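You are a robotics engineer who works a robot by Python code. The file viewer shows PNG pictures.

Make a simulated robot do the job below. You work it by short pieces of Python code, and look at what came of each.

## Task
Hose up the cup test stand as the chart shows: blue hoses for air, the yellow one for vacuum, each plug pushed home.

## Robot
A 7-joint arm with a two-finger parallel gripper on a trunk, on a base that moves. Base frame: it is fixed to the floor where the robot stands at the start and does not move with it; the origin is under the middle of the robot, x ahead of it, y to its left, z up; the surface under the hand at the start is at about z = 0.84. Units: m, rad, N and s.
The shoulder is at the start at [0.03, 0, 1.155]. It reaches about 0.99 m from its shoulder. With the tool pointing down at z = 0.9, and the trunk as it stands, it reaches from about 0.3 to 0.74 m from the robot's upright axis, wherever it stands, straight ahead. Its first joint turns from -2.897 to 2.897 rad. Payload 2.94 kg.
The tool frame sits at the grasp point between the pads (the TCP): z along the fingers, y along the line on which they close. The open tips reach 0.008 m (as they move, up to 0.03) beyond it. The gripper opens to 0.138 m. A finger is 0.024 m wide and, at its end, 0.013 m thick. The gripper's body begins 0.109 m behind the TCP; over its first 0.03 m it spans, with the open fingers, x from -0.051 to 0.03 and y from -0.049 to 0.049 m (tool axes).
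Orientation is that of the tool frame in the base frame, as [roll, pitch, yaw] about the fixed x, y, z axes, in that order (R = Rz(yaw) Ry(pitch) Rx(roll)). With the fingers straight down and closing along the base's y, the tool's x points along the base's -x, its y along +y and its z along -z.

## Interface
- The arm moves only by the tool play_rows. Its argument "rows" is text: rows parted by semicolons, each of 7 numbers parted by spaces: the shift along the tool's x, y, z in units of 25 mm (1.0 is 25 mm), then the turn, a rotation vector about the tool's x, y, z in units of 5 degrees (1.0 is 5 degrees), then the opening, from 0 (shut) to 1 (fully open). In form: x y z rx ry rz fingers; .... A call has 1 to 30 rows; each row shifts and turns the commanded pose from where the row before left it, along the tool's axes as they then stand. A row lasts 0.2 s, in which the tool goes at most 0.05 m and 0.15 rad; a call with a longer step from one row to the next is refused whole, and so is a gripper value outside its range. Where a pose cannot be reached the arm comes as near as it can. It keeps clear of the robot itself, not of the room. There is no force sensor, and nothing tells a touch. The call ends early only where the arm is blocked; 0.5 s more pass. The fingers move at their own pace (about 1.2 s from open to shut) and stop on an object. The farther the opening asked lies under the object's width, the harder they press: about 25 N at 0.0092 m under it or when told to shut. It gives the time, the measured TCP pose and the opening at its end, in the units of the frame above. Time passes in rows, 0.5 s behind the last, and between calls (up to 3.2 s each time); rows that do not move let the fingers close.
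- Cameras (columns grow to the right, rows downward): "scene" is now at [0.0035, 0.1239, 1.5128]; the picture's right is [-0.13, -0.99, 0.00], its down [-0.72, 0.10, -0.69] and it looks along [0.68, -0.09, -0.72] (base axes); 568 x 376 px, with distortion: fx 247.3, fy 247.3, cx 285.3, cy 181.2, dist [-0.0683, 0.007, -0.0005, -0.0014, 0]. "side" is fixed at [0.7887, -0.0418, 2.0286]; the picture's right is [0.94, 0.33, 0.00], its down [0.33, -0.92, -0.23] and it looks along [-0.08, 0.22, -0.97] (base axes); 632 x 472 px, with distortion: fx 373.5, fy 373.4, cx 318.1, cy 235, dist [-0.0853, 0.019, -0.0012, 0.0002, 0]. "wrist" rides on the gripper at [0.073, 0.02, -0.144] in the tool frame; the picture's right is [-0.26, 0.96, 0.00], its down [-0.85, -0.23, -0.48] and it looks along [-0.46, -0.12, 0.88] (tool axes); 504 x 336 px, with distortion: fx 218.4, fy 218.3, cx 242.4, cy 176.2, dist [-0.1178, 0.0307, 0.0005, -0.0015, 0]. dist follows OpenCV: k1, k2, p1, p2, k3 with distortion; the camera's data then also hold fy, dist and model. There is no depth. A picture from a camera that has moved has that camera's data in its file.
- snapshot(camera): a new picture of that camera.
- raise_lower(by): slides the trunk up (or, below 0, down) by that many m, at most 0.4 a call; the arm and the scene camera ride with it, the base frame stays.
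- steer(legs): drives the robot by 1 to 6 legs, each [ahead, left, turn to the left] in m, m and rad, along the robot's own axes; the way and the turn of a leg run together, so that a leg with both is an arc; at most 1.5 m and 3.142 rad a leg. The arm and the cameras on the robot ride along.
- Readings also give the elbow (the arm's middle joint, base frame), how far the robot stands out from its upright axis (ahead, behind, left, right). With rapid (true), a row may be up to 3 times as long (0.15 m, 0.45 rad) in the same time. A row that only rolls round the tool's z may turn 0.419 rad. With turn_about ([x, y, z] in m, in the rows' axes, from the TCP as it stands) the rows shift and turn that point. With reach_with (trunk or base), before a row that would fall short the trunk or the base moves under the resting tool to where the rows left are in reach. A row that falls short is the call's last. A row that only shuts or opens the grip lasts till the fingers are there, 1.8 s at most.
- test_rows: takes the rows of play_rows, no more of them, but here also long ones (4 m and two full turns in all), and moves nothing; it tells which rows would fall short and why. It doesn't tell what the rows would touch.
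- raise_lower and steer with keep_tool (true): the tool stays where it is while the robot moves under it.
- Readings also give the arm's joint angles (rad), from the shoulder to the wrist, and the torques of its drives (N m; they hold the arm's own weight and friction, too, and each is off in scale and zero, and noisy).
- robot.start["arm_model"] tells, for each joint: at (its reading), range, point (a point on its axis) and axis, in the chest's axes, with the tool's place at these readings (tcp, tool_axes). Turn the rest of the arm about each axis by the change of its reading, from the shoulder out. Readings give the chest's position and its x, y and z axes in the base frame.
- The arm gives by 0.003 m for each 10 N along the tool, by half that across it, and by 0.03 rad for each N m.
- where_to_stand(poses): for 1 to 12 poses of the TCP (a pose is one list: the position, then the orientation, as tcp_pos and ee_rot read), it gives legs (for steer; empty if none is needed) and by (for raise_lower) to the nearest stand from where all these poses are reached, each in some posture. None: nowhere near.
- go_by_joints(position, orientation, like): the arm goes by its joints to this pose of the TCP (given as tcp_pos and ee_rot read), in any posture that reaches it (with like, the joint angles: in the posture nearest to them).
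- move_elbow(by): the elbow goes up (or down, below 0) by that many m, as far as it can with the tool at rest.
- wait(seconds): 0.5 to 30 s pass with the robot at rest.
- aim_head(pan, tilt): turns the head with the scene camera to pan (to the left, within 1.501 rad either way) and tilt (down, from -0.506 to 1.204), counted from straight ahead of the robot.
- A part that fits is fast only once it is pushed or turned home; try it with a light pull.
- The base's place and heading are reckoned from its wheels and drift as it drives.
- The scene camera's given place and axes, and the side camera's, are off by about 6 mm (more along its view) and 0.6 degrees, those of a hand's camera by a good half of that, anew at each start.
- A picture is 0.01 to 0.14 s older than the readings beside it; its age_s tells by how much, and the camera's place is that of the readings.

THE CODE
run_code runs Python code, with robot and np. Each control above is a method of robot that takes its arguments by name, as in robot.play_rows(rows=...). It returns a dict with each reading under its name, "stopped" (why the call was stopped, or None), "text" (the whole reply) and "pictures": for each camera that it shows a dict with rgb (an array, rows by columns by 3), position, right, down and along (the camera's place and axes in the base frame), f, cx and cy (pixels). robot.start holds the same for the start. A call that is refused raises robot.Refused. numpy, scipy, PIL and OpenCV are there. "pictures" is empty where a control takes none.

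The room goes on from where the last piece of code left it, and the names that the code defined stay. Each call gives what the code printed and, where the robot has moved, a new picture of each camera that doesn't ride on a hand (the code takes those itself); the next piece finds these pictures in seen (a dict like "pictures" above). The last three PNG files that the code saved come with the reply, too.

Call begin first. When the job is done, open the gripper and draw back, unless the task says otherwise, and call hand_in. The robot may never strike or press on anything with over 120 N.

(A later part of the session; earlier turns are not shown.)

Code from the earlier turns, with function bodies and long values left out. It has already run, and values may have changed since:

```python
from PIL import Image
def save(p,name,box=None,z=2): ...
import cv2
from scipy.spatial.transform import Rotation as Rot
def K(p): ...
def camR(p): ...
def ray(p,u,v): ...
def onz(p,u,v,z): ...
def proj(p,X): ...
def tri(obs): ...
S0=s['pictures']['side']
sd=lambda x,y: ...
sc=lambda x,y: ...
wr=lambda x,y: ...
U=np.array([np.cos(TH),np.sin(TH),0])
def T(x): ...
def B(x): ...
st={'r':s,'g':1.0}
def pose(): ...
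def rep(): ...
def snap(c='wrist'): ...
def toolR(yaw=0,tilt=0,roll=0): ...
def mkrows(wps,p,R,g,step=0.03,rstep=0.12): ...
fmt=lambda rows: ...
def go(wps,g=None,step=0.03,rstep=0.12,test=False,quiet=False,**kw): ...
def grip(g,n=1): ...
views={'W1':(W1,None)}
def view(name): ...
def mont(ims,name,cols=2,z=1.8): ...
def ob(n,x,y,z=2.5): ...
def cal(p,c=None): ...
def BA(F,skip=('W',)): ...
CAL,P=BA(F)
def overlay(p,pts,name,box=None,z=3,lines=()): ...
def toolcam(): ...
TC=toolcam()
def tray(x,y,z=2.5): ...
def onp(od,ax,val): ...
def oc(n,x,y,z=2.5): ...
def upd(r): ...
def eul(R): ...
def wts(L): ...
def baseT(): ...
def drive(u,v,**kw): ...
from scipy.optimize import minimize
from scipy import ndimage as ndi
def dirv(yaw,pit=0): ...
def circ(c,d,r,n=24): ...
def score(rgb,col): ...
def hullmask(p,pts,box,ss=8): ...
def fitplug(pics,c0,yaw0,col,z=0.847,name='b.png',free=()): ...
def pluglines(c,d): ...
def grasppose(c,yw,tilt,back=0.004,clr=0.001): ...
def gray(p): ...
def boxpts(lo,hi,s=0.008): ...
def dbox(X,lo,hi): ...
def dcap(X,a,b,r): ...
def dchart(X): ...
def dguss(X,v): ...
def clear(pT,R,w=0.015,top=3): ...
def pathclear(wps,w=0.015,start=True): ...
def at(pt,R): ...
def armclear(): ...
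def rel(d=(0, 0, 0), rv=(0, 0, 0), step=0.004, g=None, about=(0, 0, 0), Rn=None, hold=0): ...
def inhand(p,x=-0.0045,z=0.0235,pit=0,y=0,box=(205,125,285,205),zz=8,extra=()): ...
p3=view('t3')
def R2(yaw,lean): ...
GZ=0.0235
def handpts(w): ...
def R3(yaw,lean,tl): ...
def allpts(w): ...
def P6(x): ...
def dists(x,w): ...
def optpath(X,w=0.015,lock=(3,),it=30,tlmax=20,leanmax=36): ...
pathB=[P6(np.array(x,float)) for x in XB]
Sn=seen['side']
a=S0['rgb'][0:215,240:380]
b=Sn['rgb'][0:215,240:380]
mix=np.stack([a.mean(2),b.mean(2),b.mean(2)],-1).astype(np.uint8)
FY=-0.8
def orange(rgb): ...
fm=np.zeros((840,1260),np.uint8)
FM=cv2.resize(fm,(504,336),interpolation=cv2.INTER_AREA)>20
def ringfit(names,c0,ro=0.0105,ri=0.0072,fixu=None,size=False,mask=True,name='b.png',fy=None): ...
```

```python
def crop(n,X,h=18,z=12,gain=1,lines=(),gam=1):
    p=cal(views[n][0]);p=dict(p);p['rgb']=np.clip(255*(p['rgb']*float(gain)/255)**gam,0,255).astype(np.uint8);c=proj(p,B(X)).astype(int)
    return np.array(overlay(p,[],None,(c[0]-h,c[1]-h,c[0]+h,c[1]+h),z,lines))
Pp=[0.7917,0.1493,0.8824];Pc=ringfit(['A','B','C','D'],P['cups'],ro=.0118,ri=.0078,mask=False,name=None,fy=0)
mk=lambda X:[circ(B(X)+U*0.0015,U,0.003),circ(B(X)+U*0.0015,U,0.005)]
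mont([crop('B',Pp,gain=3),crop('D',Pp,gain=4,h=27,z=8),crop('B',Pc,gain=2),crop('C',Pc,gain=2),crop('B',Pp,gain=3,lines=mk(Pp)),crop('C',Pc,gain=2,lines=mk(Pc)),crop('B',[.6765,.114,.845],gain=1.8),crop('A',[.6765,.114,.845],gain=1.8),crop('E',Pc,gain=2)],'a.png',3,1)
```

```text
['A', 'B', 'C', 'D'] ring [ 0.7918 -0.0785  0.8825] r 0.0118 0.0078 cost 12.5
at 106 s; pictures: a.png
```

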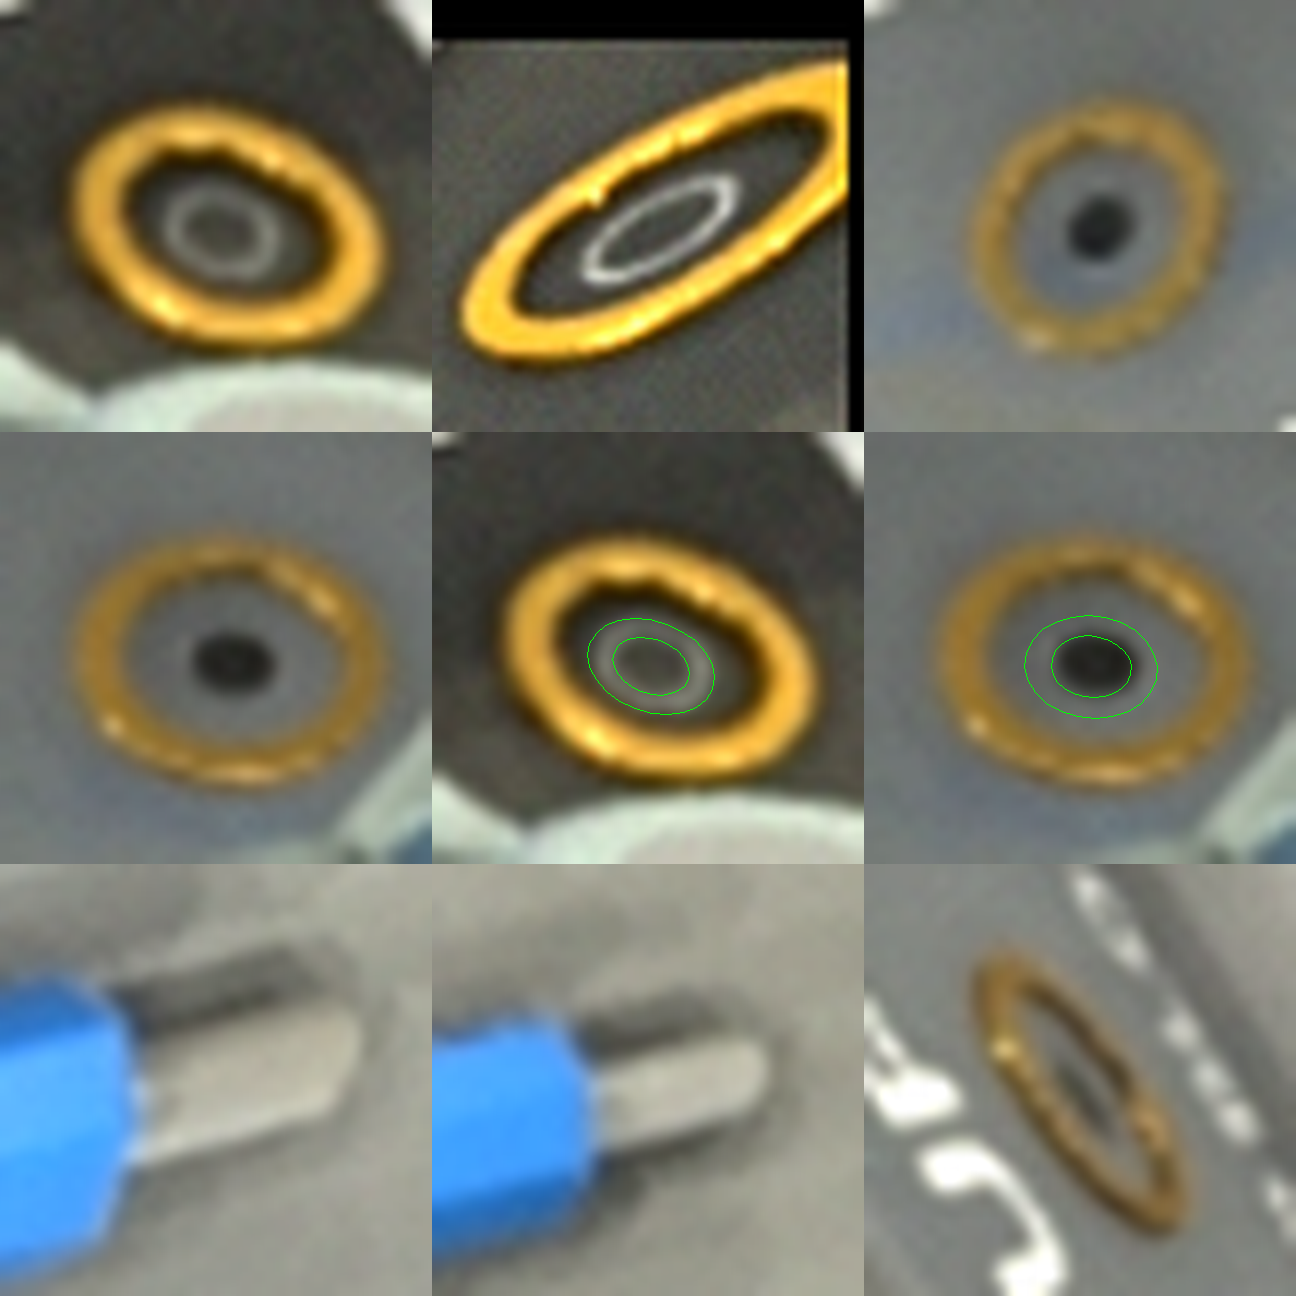

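```python
ringfit.__defaults__=(0.0118,0.0078)+ringfit.__defaults__[2:]
IN=ringfit(['I0','I1','I3'],[.794,.508,.883],name=None)
Rin=toolR(FY,0,34);dn=dirv(FY)
pre=at(np.array([IN[0],IN[1],0.8826])-dn*(0.0355+0.004),Rin)
pathclear([pre])
go(pre,step=0.01,rstep=0.05);print('arm',armclear())
def align(n,port,x=-0.0055,z=GZ,gain=2.2,name='a.png',zfix=0.8826):
    p,(tp,R)=views[n];pc=cal(p)
    c=ringfit([n],port,fixu=port[0],name=None)
    # slide along the sight ray to the known height
    o=T(pc['position']);c2=o+(c-o)*(zfix-o[2])/(c[2]-o[2])
    toT=lambda X:camR(TC)@(camR(pc).T@(B(X)-pc['position']))+TC['position']
    a,b=toT(c),toT(c2);print(' ring in tool (u fixed)',a,' (z fixed)',b,'world',c2)
    q=dict(p);q['rgb']=np.clip(p['rgb']*gain,0,255).astype(np.uint8);ax=np.array([-1.,0,0])
    mont([inhand(q,x=x,z=z,box=(205,135,285,225),extra=[circ(b,ax,.0118),circ(b,ax,.0078),circ(b,ax,.003)]),np.array(Image.fromarray(q['rgb'][135:225,205:285]).resize((640,720),Image.LANCZOS))],name,2,1)
    return a,b
view('I4');a,b=align('I4',IN)
save(views['I4'][0],'b.png',None,2)
```

```text
['I0', 'I1', 'I3'] ring [0.7926 0.5066 0.8851] r 0.0118 0.0078 cost 19.1
[0.753 0.52  0.902] [(0.0063, 'plug', 'reg'), (0.0167, 'plug', 'gauge'), (0.0183, 'cam', 'chart'), (0.0252, 'fing', 'table')]
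t 107.2 tcpT [0.7514 0.5202 0.9039] x [-1.      0.0079 -0.003 ] z [-0.0019 -0.5577 -0.83  ] w 0.0141 
 q [-0.737, 1.3, -0.129, 0.846, -0.333, 1.395, 0.803] elbT [0.4955 0.4889 1.2893] base [0.1248, 0.3011, 0.262] [0.2007 0.2568] out [0.6, 0.283, 0.483, 0.283] trunk [-0.446, 0.008]
 err [-0.0019 -0.0001  0.0018] [ 0.1023 -0.173   0.3456]
arm 0.021
['I4'] ring [0.7926 0.506  0.8832] r 0.0118 0.0078 cost 0.9
 ring in tool (u fixed) [-0.0417 -0.0002  0.0252]  (z fixed) [-0.0422 -0.0003  0.0259] world [0.7931 0.5055 0.8826]
at 107 s; pictures: scene, side, a.png, b.png
```

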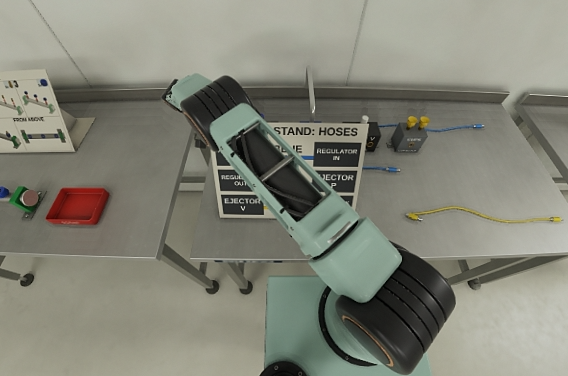

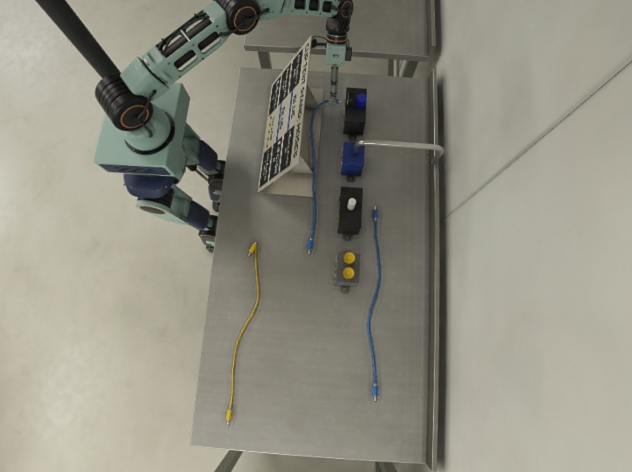

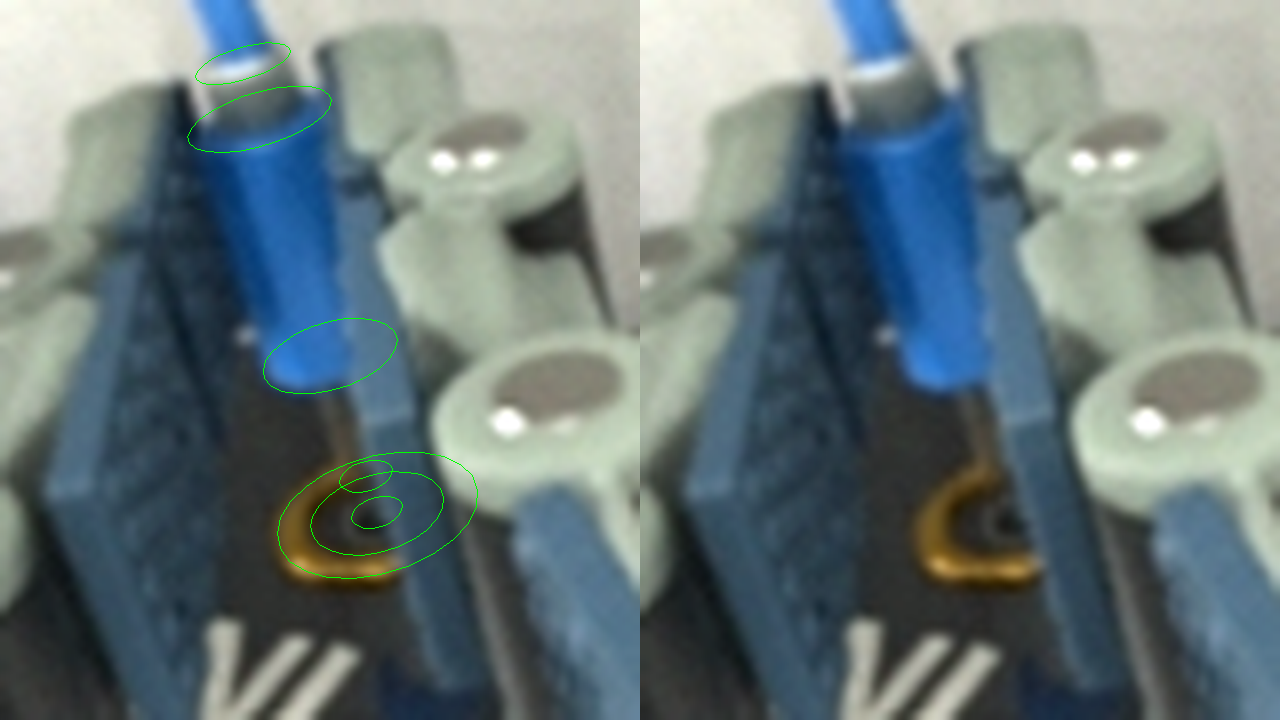

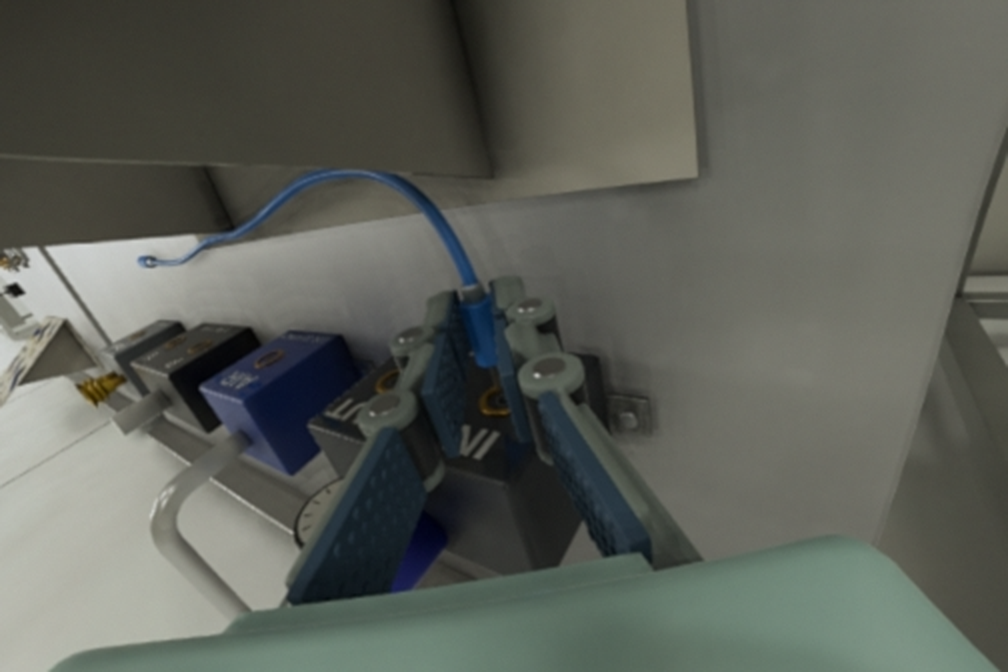

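```python
AM=robot.start['arm_model']
def jac():
    q=np.array(st['r']['joint angles'])-AM['at'];Rm=np.eye(3);tm=np.zeros(3);J=[]
    for qi,pt,ax in zip(q,AM['point'],AM['axis']):
        a=Rm@np.array(ax);o=Rm@np.array(pt)+tm;J.append((a,o));Rj=Rot.from_rotvec(a*qi).as_matrix()
        Rm=Rj@Rm;tm=Rj@(tm-o)+o
    tcp=Rm@np.array(AM['tcp'])+tm;Rt=Rm@np.array(AM['tool_axes']).T;gp=tcp+Rt@[0,0,GZ]
    return np.array([Rt.T@np.cross(a,gp-o) for a,o in J])   # 7x3, tool axes
def tq(): return np.array(st['r']['joint torques'])
def force(t0):
    w_=np.array([1,.5,1,1,4,4,4]);return np.round(np.linalg.lstsq(jac()*w_[:,None],(tq()-t0)*w_,rcond=None)[0],1)
def trel(x=0,y=0,z=0,step=0.002,rv=(0,0,0),hold=0):
    d=np.array([x,y,z])/1000;n=max(1,int(np.ceil(np.linalg.norm(d)/step)))
    rows=[[*(d/n/0.025),*(np.array(rv)/n/5),st['g']]]*n+[[0,0,0,0,0,0,st['g']]]*hold
    return upd(robot.play_rows(rows=fmt(rows)))
def zoom(p,gain=2.2,box=(210,135,280,225),z=6): 
    return np.array(Image.fromarray(np.clip(p['rgb']*gain,0,255).astype(np.uint8)).crop(box).resize(((box[2]-box[0])*z,(box[3]-box[1])*z),Image.LANCZOS))
trel(x=-3,z=0.8);tq0=tq();p0=pose()[0];ims=[zoom(snap())];tot=3
print(T(p0))
for d in (4,3,3):
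    trel(x=-d);tot+=d;ims.append(zoom(snap()));print(tot,T(pose()[0]-p0)*1000,force(tq0),st['r']['gripper_width'],tq()-tq0)
mont(ims,'a.png',4,1)
```

```text
[0.7533 0.5216 0.902 ]
7 [ 4.2133 -1.2722 -0.5   ] [-2.5 -0.4 -0.4] 0.0141 [-0.06 -0.24 -1.32 -0.54 -0.66 -0.44  0.11]
10 [ 4.5825 -1.0633 -0.3   ] [-9.5  1.6  0.8] 0.0141 [ 0.92 -2.18 -2.57 -1.69 -1.7  -2.36  0.13]
13 [ 4.7056 -0.9937 -0.3   ] [-13.9   2.9   1.8] 0.0141 [ 1.72 -2.88 -3.13 -2.45 -2.38 -3.56  0.  ]
at 110 s; pictures: scene, side, a.png
```

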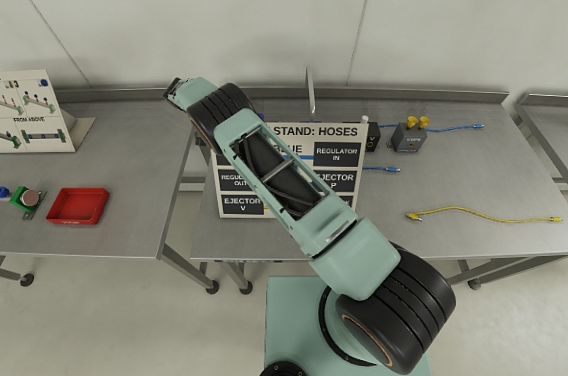

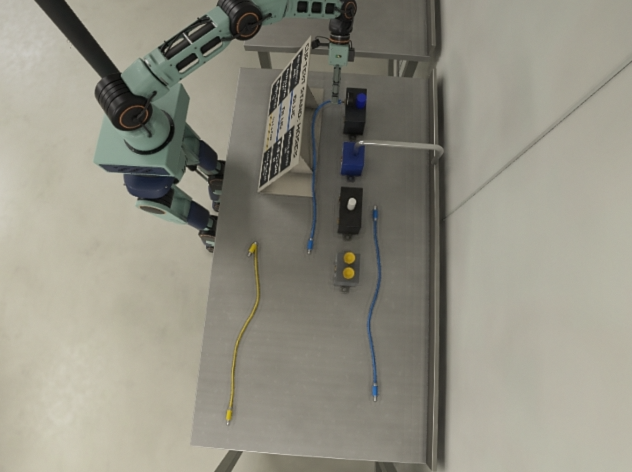

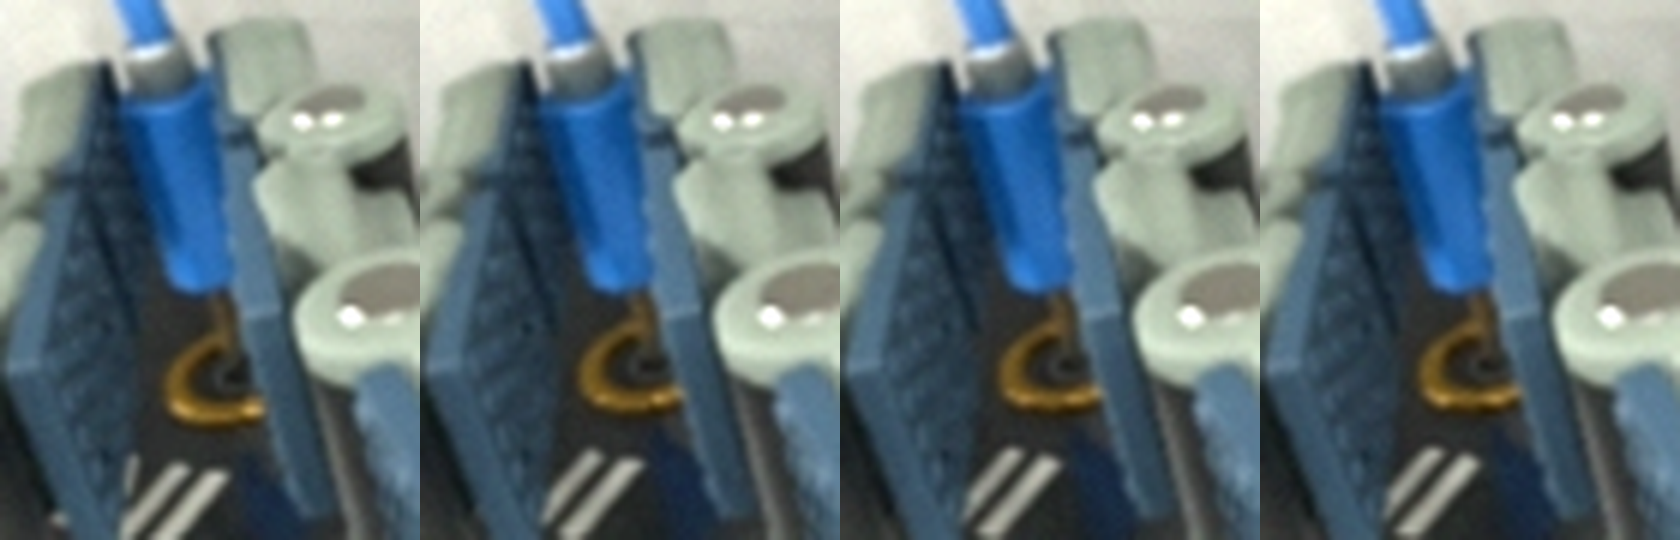

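```python
trel(x=6);print(T(pose()[0]-p0)*1000,force(tq0))
def avgsnap(n=6,c='wrist'):
    ps=[snap(c) for _ in range(n)];q=dict(ps[0]);q['rgb']=np.mean([p['rgb'].astype(float) for p in ps],0).round().astype(np.uint8);q['f32']=np.mean([p['rgb'].astype(float) for p in ps],0);return q
q=avgsnap();views['I5']=(q,pose())
a,b=align('I5',[.793,.506,.8826],name='b.png')
def big(q,box=(228,172,268,212),z=18,gain=4):
    f=np.clip(q.get('f32',q['rgb'])*float(gain),0,255).astype(np.uint8);return np.array(Image.fromarray(f).crop(box).resize(((box[2]-box[0])*z,(box[3]-box[1])*z),Image.BICUBIC))
mont([big(q),big(p3,gain=2)],'a.png',2,1)
```

```text
[ 4.3363 -1.2026 -0.7   ] [-3.7  0.4  0. ]
['I5'] ring [0.793  0.5082 0.8847] r 0.0118 0.0078 cost 0.8
 ring in tool (u fixed) [-0.0343 -0.0008  0.022 ]  (z fixed) [-0.0362 -0.0012  0.0248] world [0.7948 0.5063 0.8826]
at 111 s; pictures: scene, side, b.png, a.png
```

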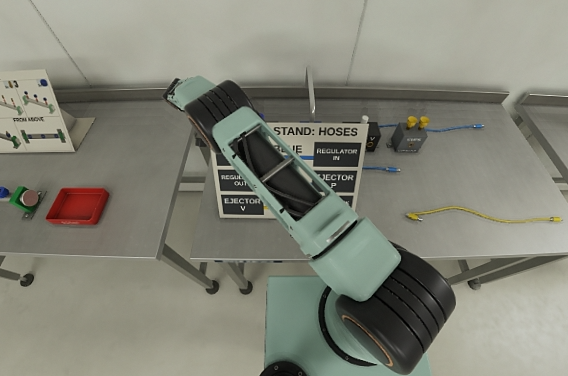

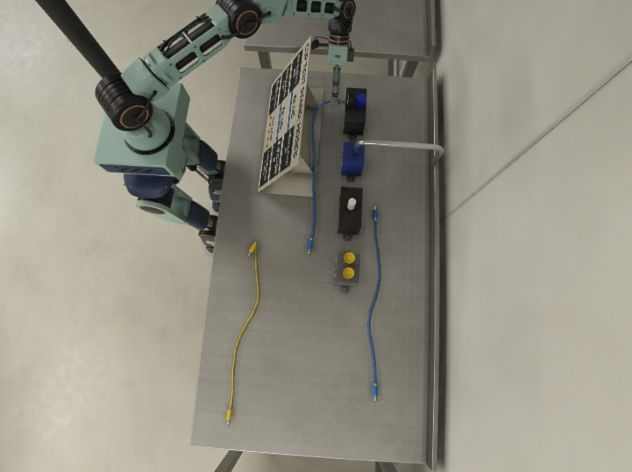

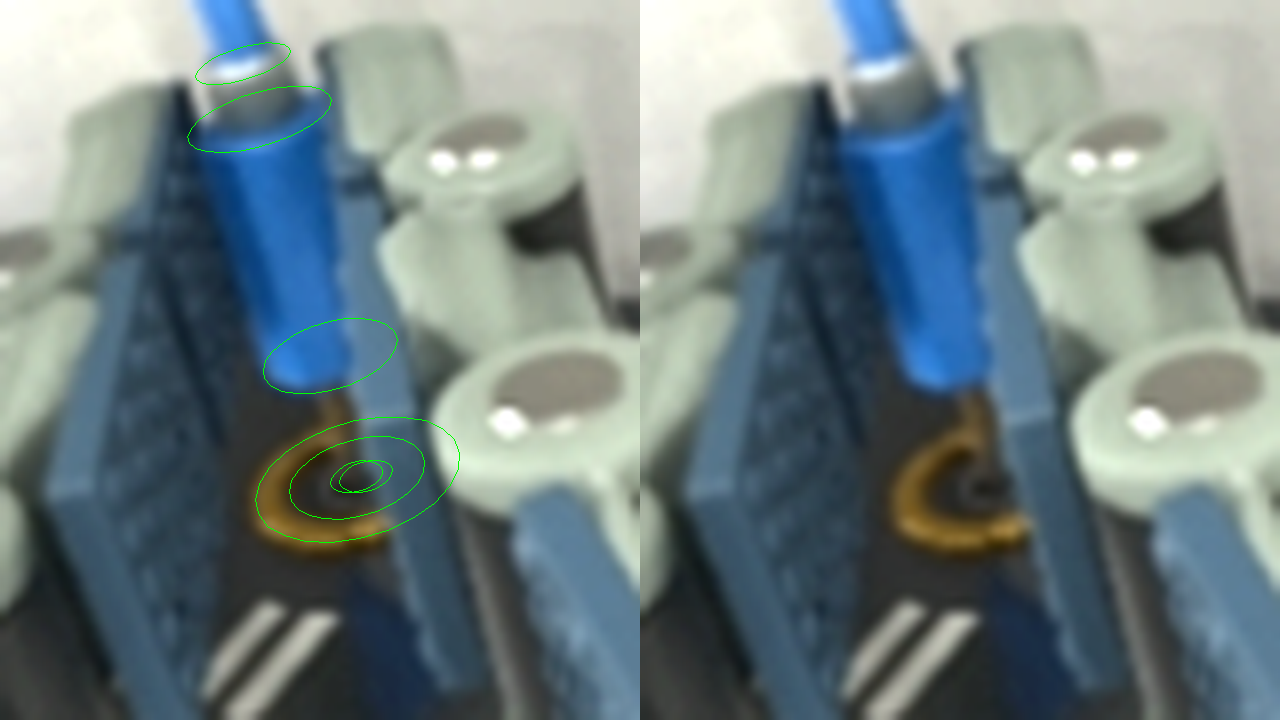

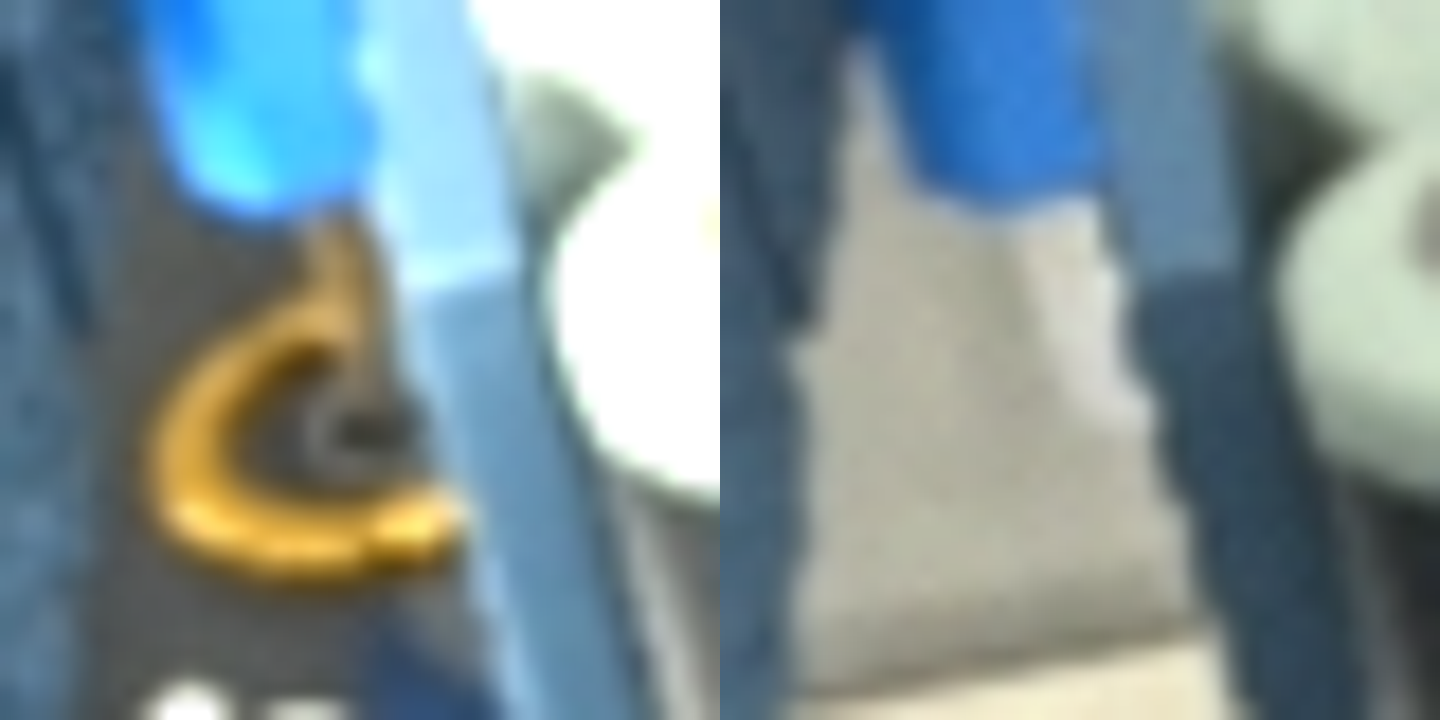

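```python
trel(x=4);trel(z=-2.6,y=-1.2);tq0=tq();p0=pose()[0];q=avgsnap(3);ims=[big(q,z=10)];tot=0
print(T(p0))
for d in (3,3,3):
    trel(x=-d);tot+=d;ims.append(big(avgsnap(3),z=10));f=force(tq0);print(tot,T(pose()[0]-p0)*1000,f,st['r']['gripper_width'])
    if f[0]<-8: break
mont(ims,'a.png',4,1)
```

```text
[0.7553 0.5206 0.9049]
3 [ 1.7823  0.4397 -1.6   ] [-0.2  0.4  1. ] 0.0141
6 [ 6.9268 -0.4681 -0.1   ] [-1.   0.4 -0.4] 0.0141
9 [ 7.59    0.8008 -0.5   ] [-4.2  1.3  0.9] 0.0141
at 115 s; pictures: scene, side, a.png
```

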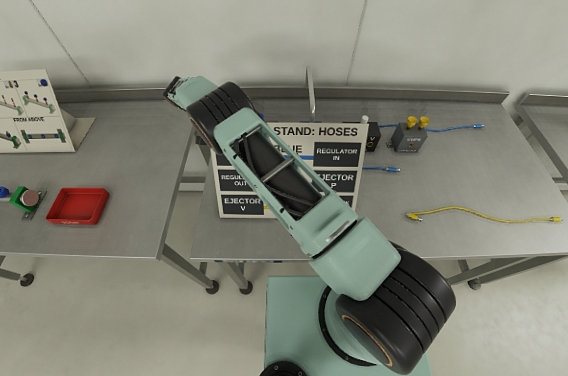

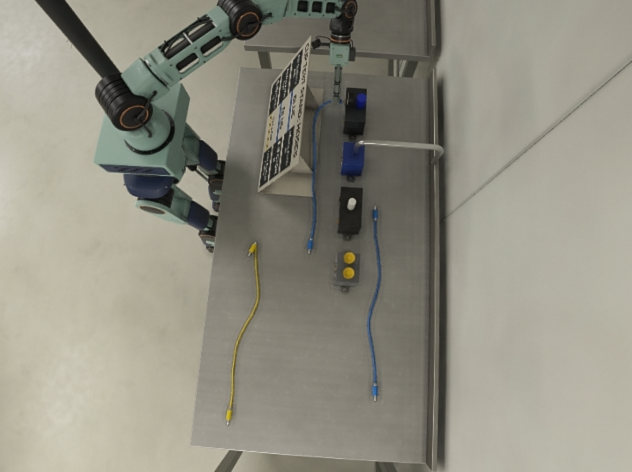

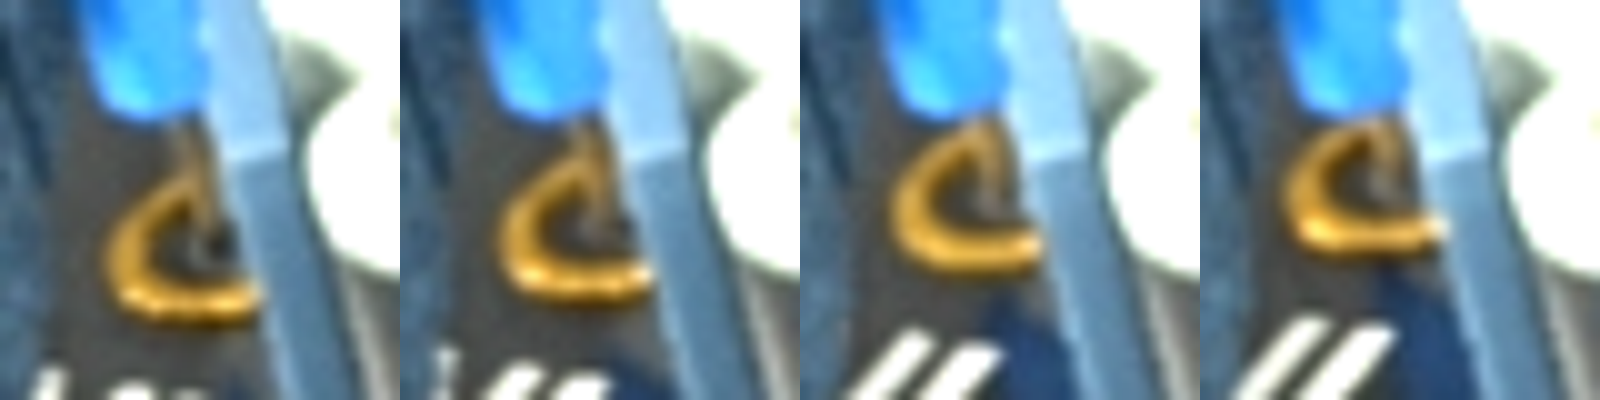

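```python
ims=[]
for d in (3,3,3,3):
    trel(x=-d);tot+=d;ims.append(zoom(avgsnap(2)));f=force(tq0);print(tot,T(pose()[0]-p0)*1000,f,st['r']['gripper_width'])
    if f[0]<-18: break
mont(ims,'a.png',4,1)
```

```text
12 [11.0907  1.0752 -1.1   ] [-4.3  1.5  1.5] 0.0141
15 [12.29    0.5351  0.2   ] [-7.3  0.8 -0.6] 0.0141
18 [12.686   0.8404 -0.5   ] [-10.5   1.6  -0.3] 0.0141
21 [14.2545  0.5092 -0.5   ] [-14.6   3.8   0.9] 0.0141
at 117 s; pictures: scene, side, a.png
```

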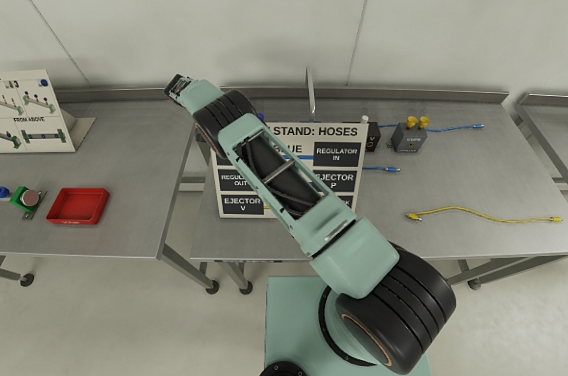

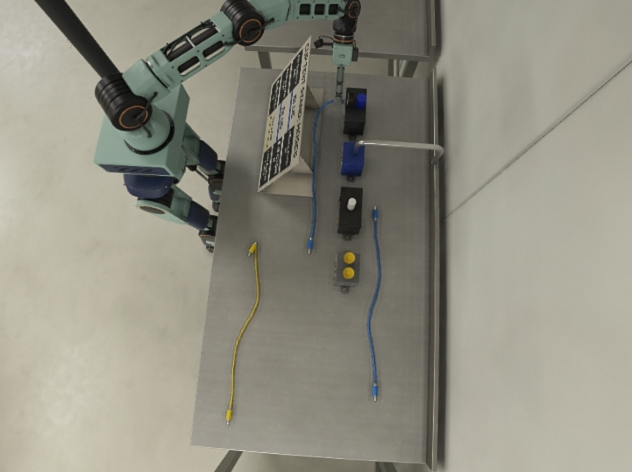

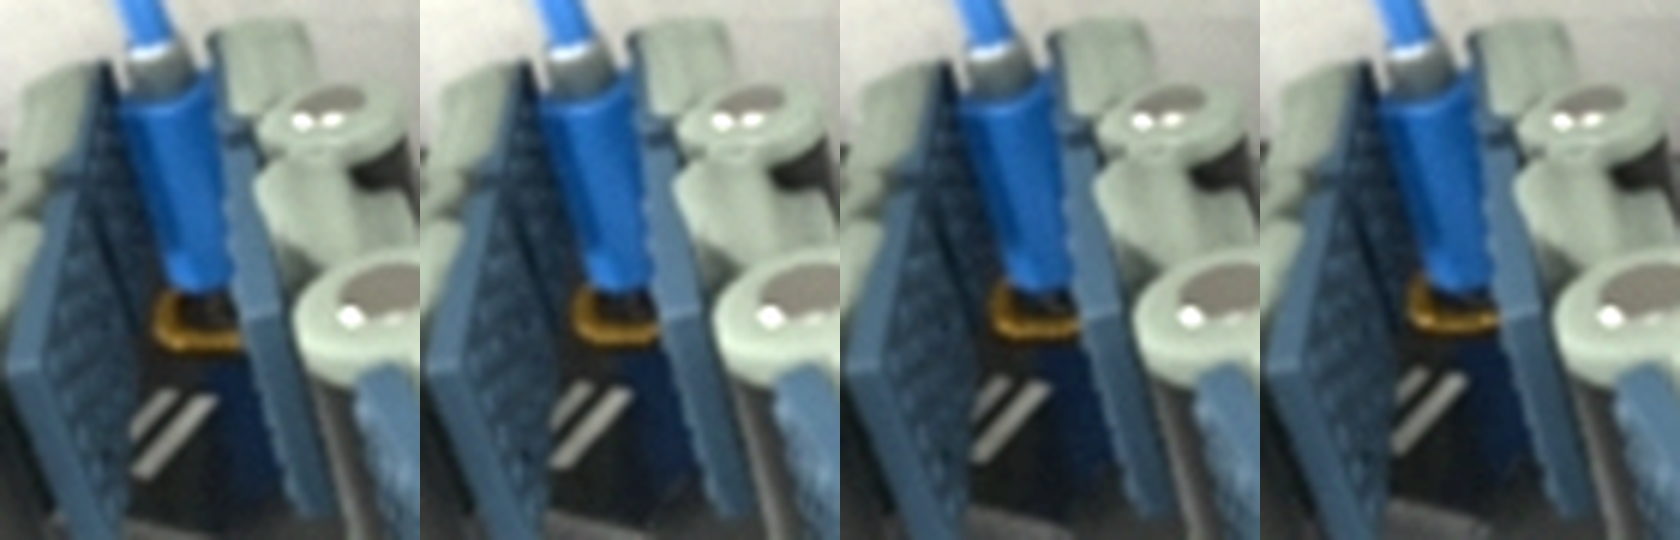

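```python
ims=[]
for d in (2,2,2,2,2,2,2,2):
    trel(x=-d);tot+=d;ims.append(zoom(avgsnap(2),z=5));f=force(tq0);print(tot,T(pose()[0]-p0)*1000,f,st['r']['gripper_width'],T(pose()[1][:,0]))
    if f[0]<-25: break
mont(ims,'a.png',4,1)
```

```text
23 [16.8401  0.1034 -0.6   ] [-12.3   3.3   1.2] 0.0141 [-0.9999  0.0149  0.005 ]
25 [17.279   0.1893 -0.6   ] [-14.6   4.4   2.1] 0.0141 [-0.9999  0.0149  0.005 ]
27 [17.3754  0.1625 -0.6   ] [-19.4   5.    1.9] 0.0141 [-0.9998  0.0189  0.01  ]
29 [18.3123 -0.2011 -1.7   ] [-24.6   5.8   1.7] 0.0141 [-0.9998  0.0179  0.012 ]
31 [18.6014 -0.2812 -1.8   ] [-28.5   6.6   1.7] 0.0141 [-0.9996  0.0209  0.019 ]
at 119 s; pictures: scene, side, a.png
```

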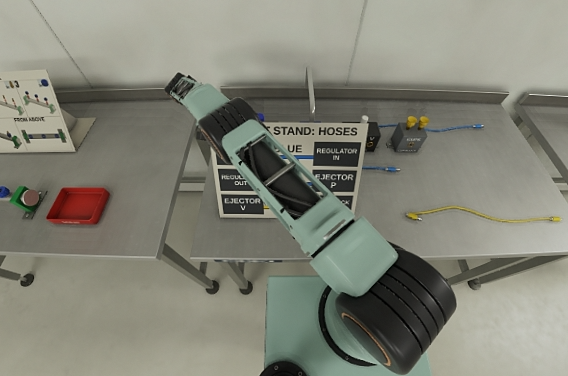

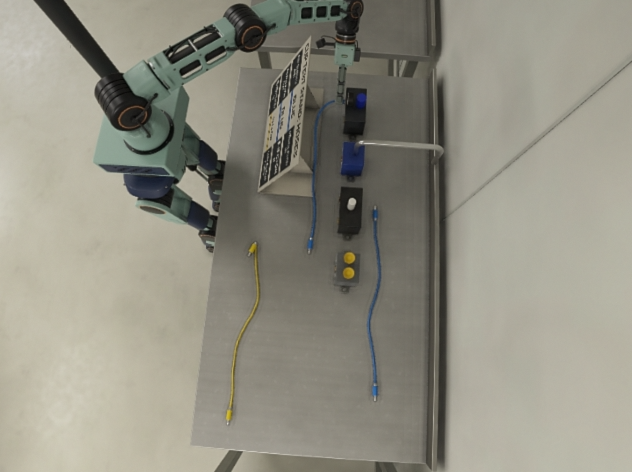

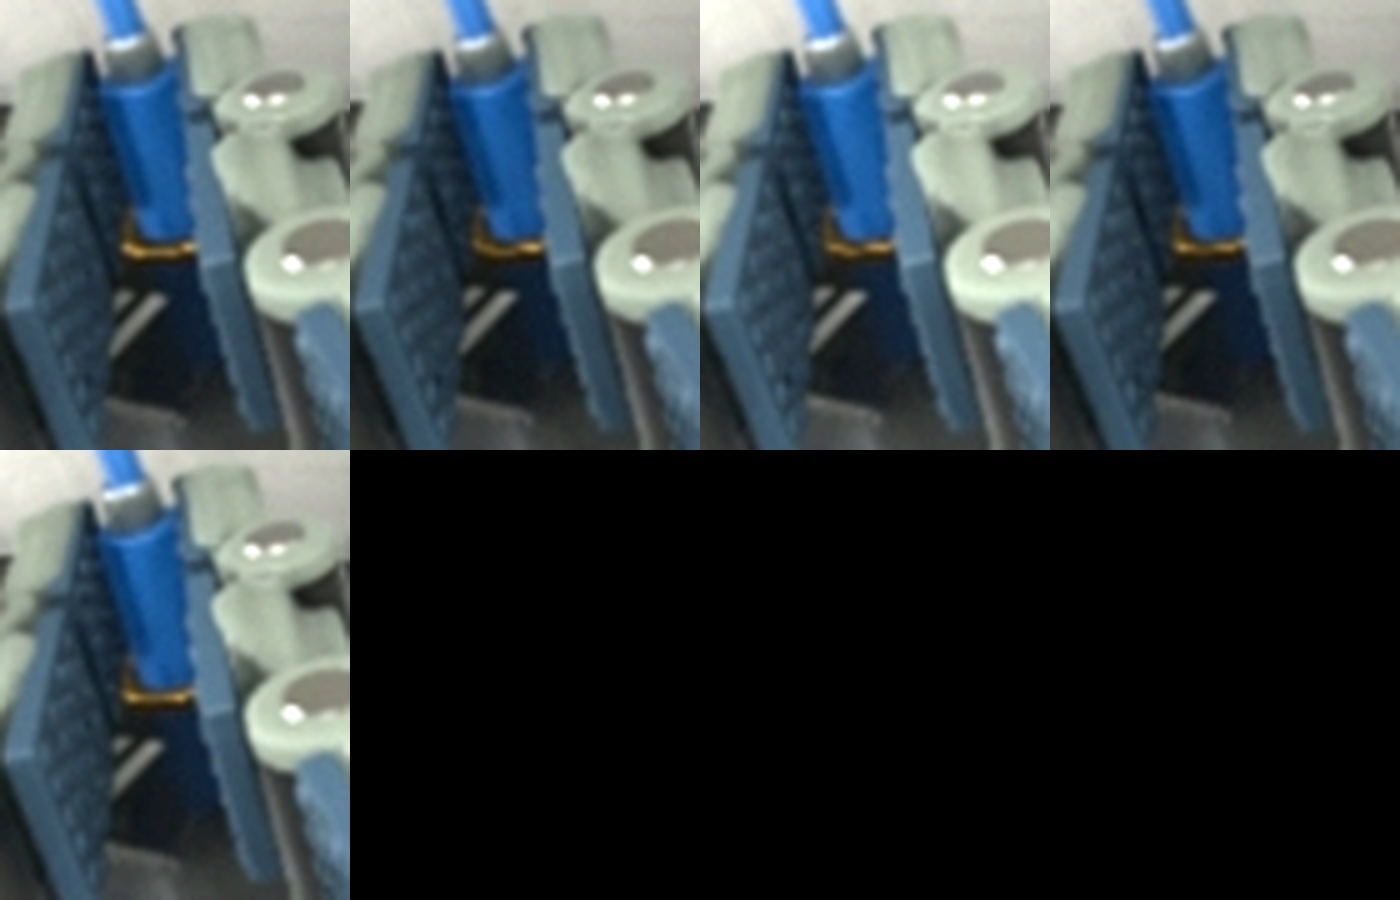

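```python
ims=[]
for d in (-13,-2,-2,-1.5):
    trel(x=-d,step=0.003);tot+=d;ims.append(zoom(avgsnap(2),z=5));f=force(tq0);print(tot,T(pose()[0]-p0)*1000,f,st['r']['gripper_width'])
trel(x=-5);tot+=5;print(tot,T(pose()[0]-p0)*1000,force(tq0))
mont(ims,'a.png',4,1)
```

```text
18 [17.9001 -0.1905 -3.    ] [-1.6 -1.1 -1.9] 0.0141
16 [17.7503 -0.3565 -3.1   ] [ 3.  -2.7 -3.2] 0.0141
14 [17.5308 -0.3994 -3.2   ] [ 7.4 -3.9 -3.7] 0.0141
12.5 [16.6798 -0.4747  0.3   ] [10.6 -3.6 -4.5] 0.0141
17.5 [16.6369 -0.2553  0.5   ] [ 1.9 -0.6 -2.3]
at 123 s; pictures: scene, side, a.png
```

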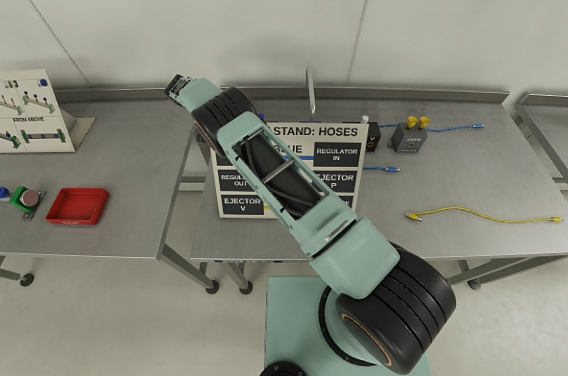

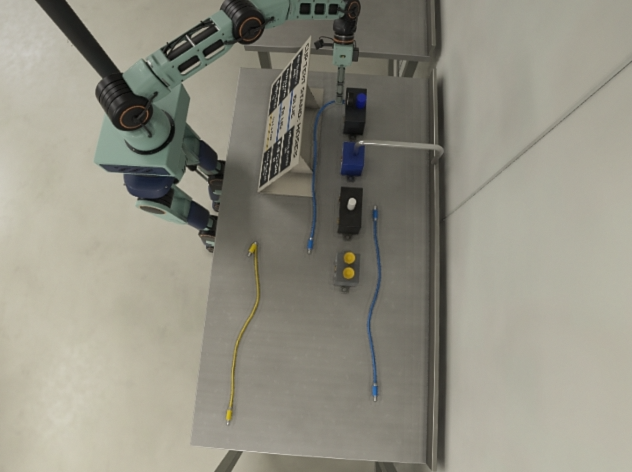

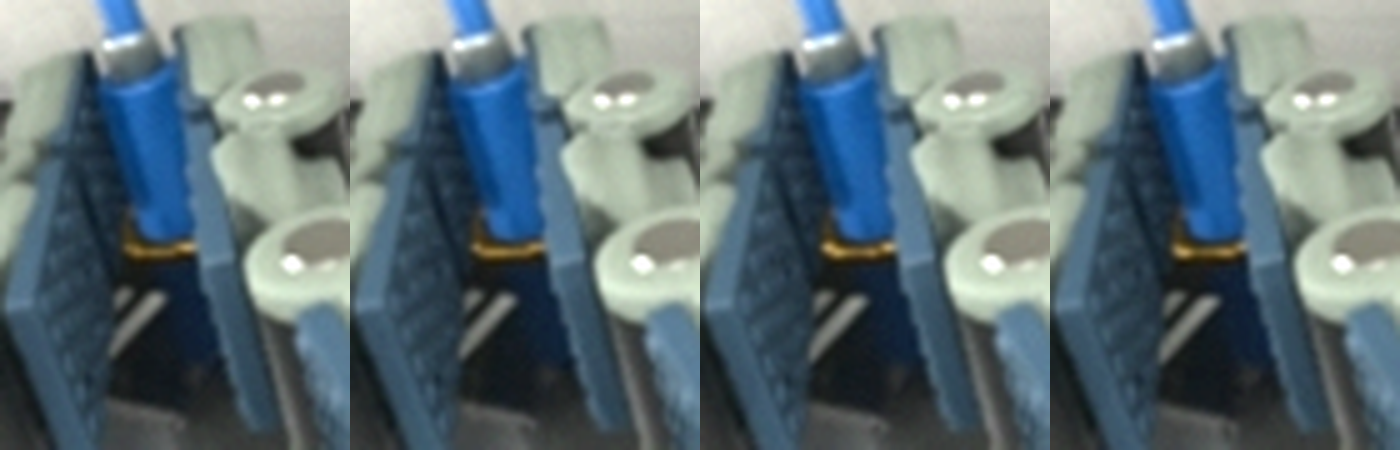

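```python
tp,R=pose();print('grip point at home',T(tp+R@[0,0,GZ]));homeIN=T(tp+R@[0,0,GZ])
view('I6');REFpic=views['I6'][0]
grip(0.22);p=view('I7');mont([zoom(REFpic,z=8),zoom(p,z=8)],'a.png',2,1)
out=[at(homeIN+[-0.003,0.012,0.018],R3(0,34,0)),P6(np.array([762,515,925,0,28,10.])),P6(np.array([758,490,975,0,12,18.])),P6(np.array([760,460,1040,0,0,18.])),P6(np.array([770,420,1150,0,0,10.]))]
pathclear(out,0.03);go(out,test=True)
```

```text
grip point at home [0.7719 0.5072 0.8859]
width 0.0302
[0.769 0.532 0.923] [(0.0079, 'fing', 'reg'), (0.0104, 'fing', 'gauge'), (0.0245, 'fing', 'table'), (0.0441, 'cam', 'chart')]
[0.766 0.526 0.945] [(0.0121, 'fing', 'reg'), (0.0129, 'fing', 'gauge'), (0.0251, 'cam', 'chart'), (0.0437, 'fing', 'table')]
[0.765 0.495 0.997] [(0.0116, 'fing', 'gauge'), (0.0182, 'fing', 'reg'), (0.0193, 'cam', 'chart'), (0.0652, 'fing', 'table')]
[0.767 0.46  1.062] [(0.0251, 'fing', 'gauge'), (0.0444, 'fing', 'reg'), (0.0605, 'cam', 'chart'), (0.0828, 'fing', 'chart')]
[0.774 0.42  1.173] [(0.0623, 'fing', 'gauge'), (0.0746, 'fing', 'chart'), (0.1071, 'fing', 'reg'), (0.1131, 'body', 'chart')]
every row is in reach
at 123 s; pictures: scene, side, a.png
```

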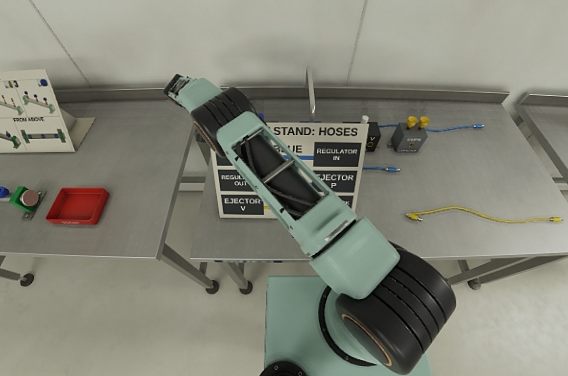

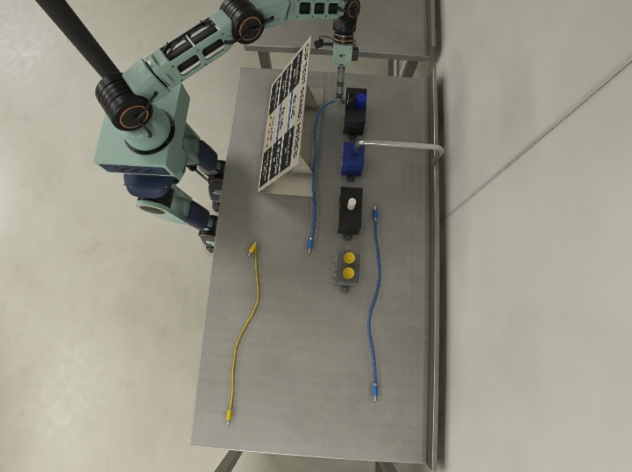

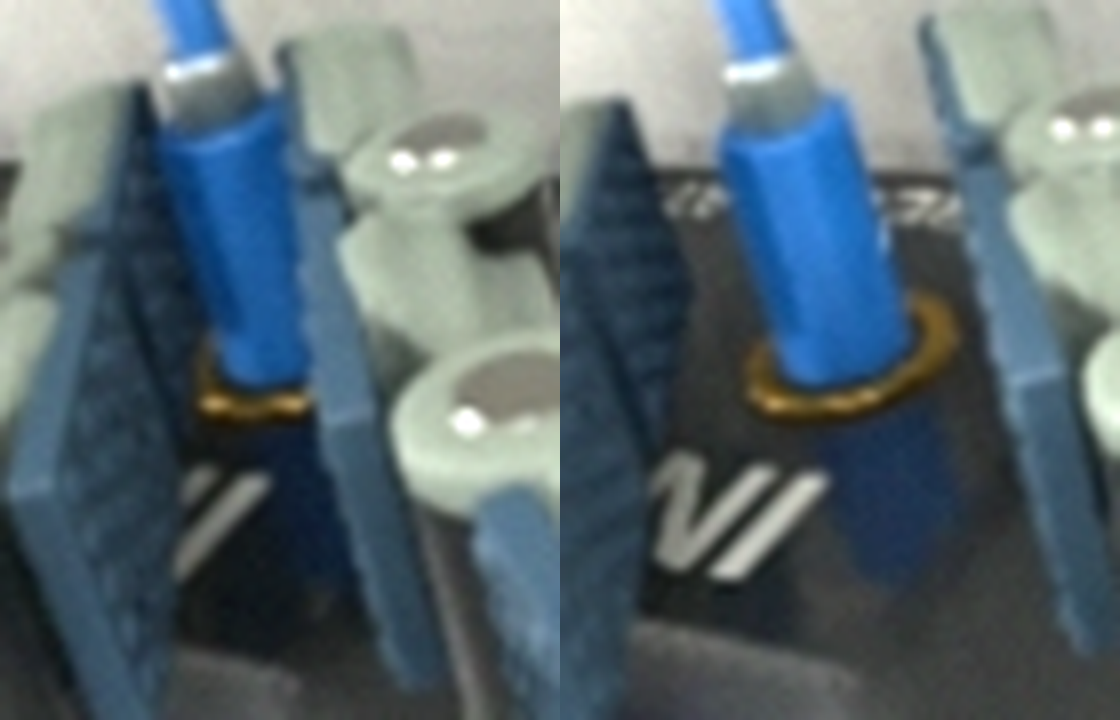

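```python
go(out[:1],step=0.008);view('J0')
go(out[1:2],step=0.012,rstep=0.06,quiet=True);print('arm',armclear());view('J1')
go(out[2:3],step=0.015,rstep=0.08,quiet=True);print('arm',armclear());view('J2')
go(out[3:],step=0.025,rstep=0.08)
save(views['J0'][0],'a.png',None,2);save(views['J2'][0],'b.png',None,2)
save(snap('side'),'c.png',(200,40,460,340),3)
```

```text
t 124.1 tcpT [0.7686 0.5307 0.9234] x [-1.      0.0009  0.004 ] z [-0.0038 -0.5585 -0.8295] w 0.0302 
 q [-0.719, 1.356, -0.131, 0.663, -0.328, 1.511, 0.744] elbT [0.5049 0.488  1.2684] base [0.1248, 0.3011, 0.262] [0.2007 0.2568] out [0.619, 0.283, 0.493, 0.283] trunk [-0.446, 0.008]
 err [-0.0003 -0.0016 -0.    ] [ 0.047   0.2292 -0.0536]
arm 0.057
arm 0.132
t 129.5 tcpT [0.7727 0.4203 1.1719] x [-0.9838  0.0058  0.179 ] z [-0.179   0.0005 -0.9838] w 0.0302 
 q [-0.227, 0.726, 0.103, 1.037, -0.016, 1.553, 0.309] elbT [0.4851 0.3138 1.4728] base [0.1248, 0.3011, 0.262] [0.2007 0.2568] out [0.67, 0.283, 0.283, 0.283] trunk [-0.446, 0.008]
 err [-0.0014  0.0003 -0.0012] [-0.0325  0.3133 -0.334 ]
at 129 s; pictures: scene, side, a.png, b.png, c.png
```

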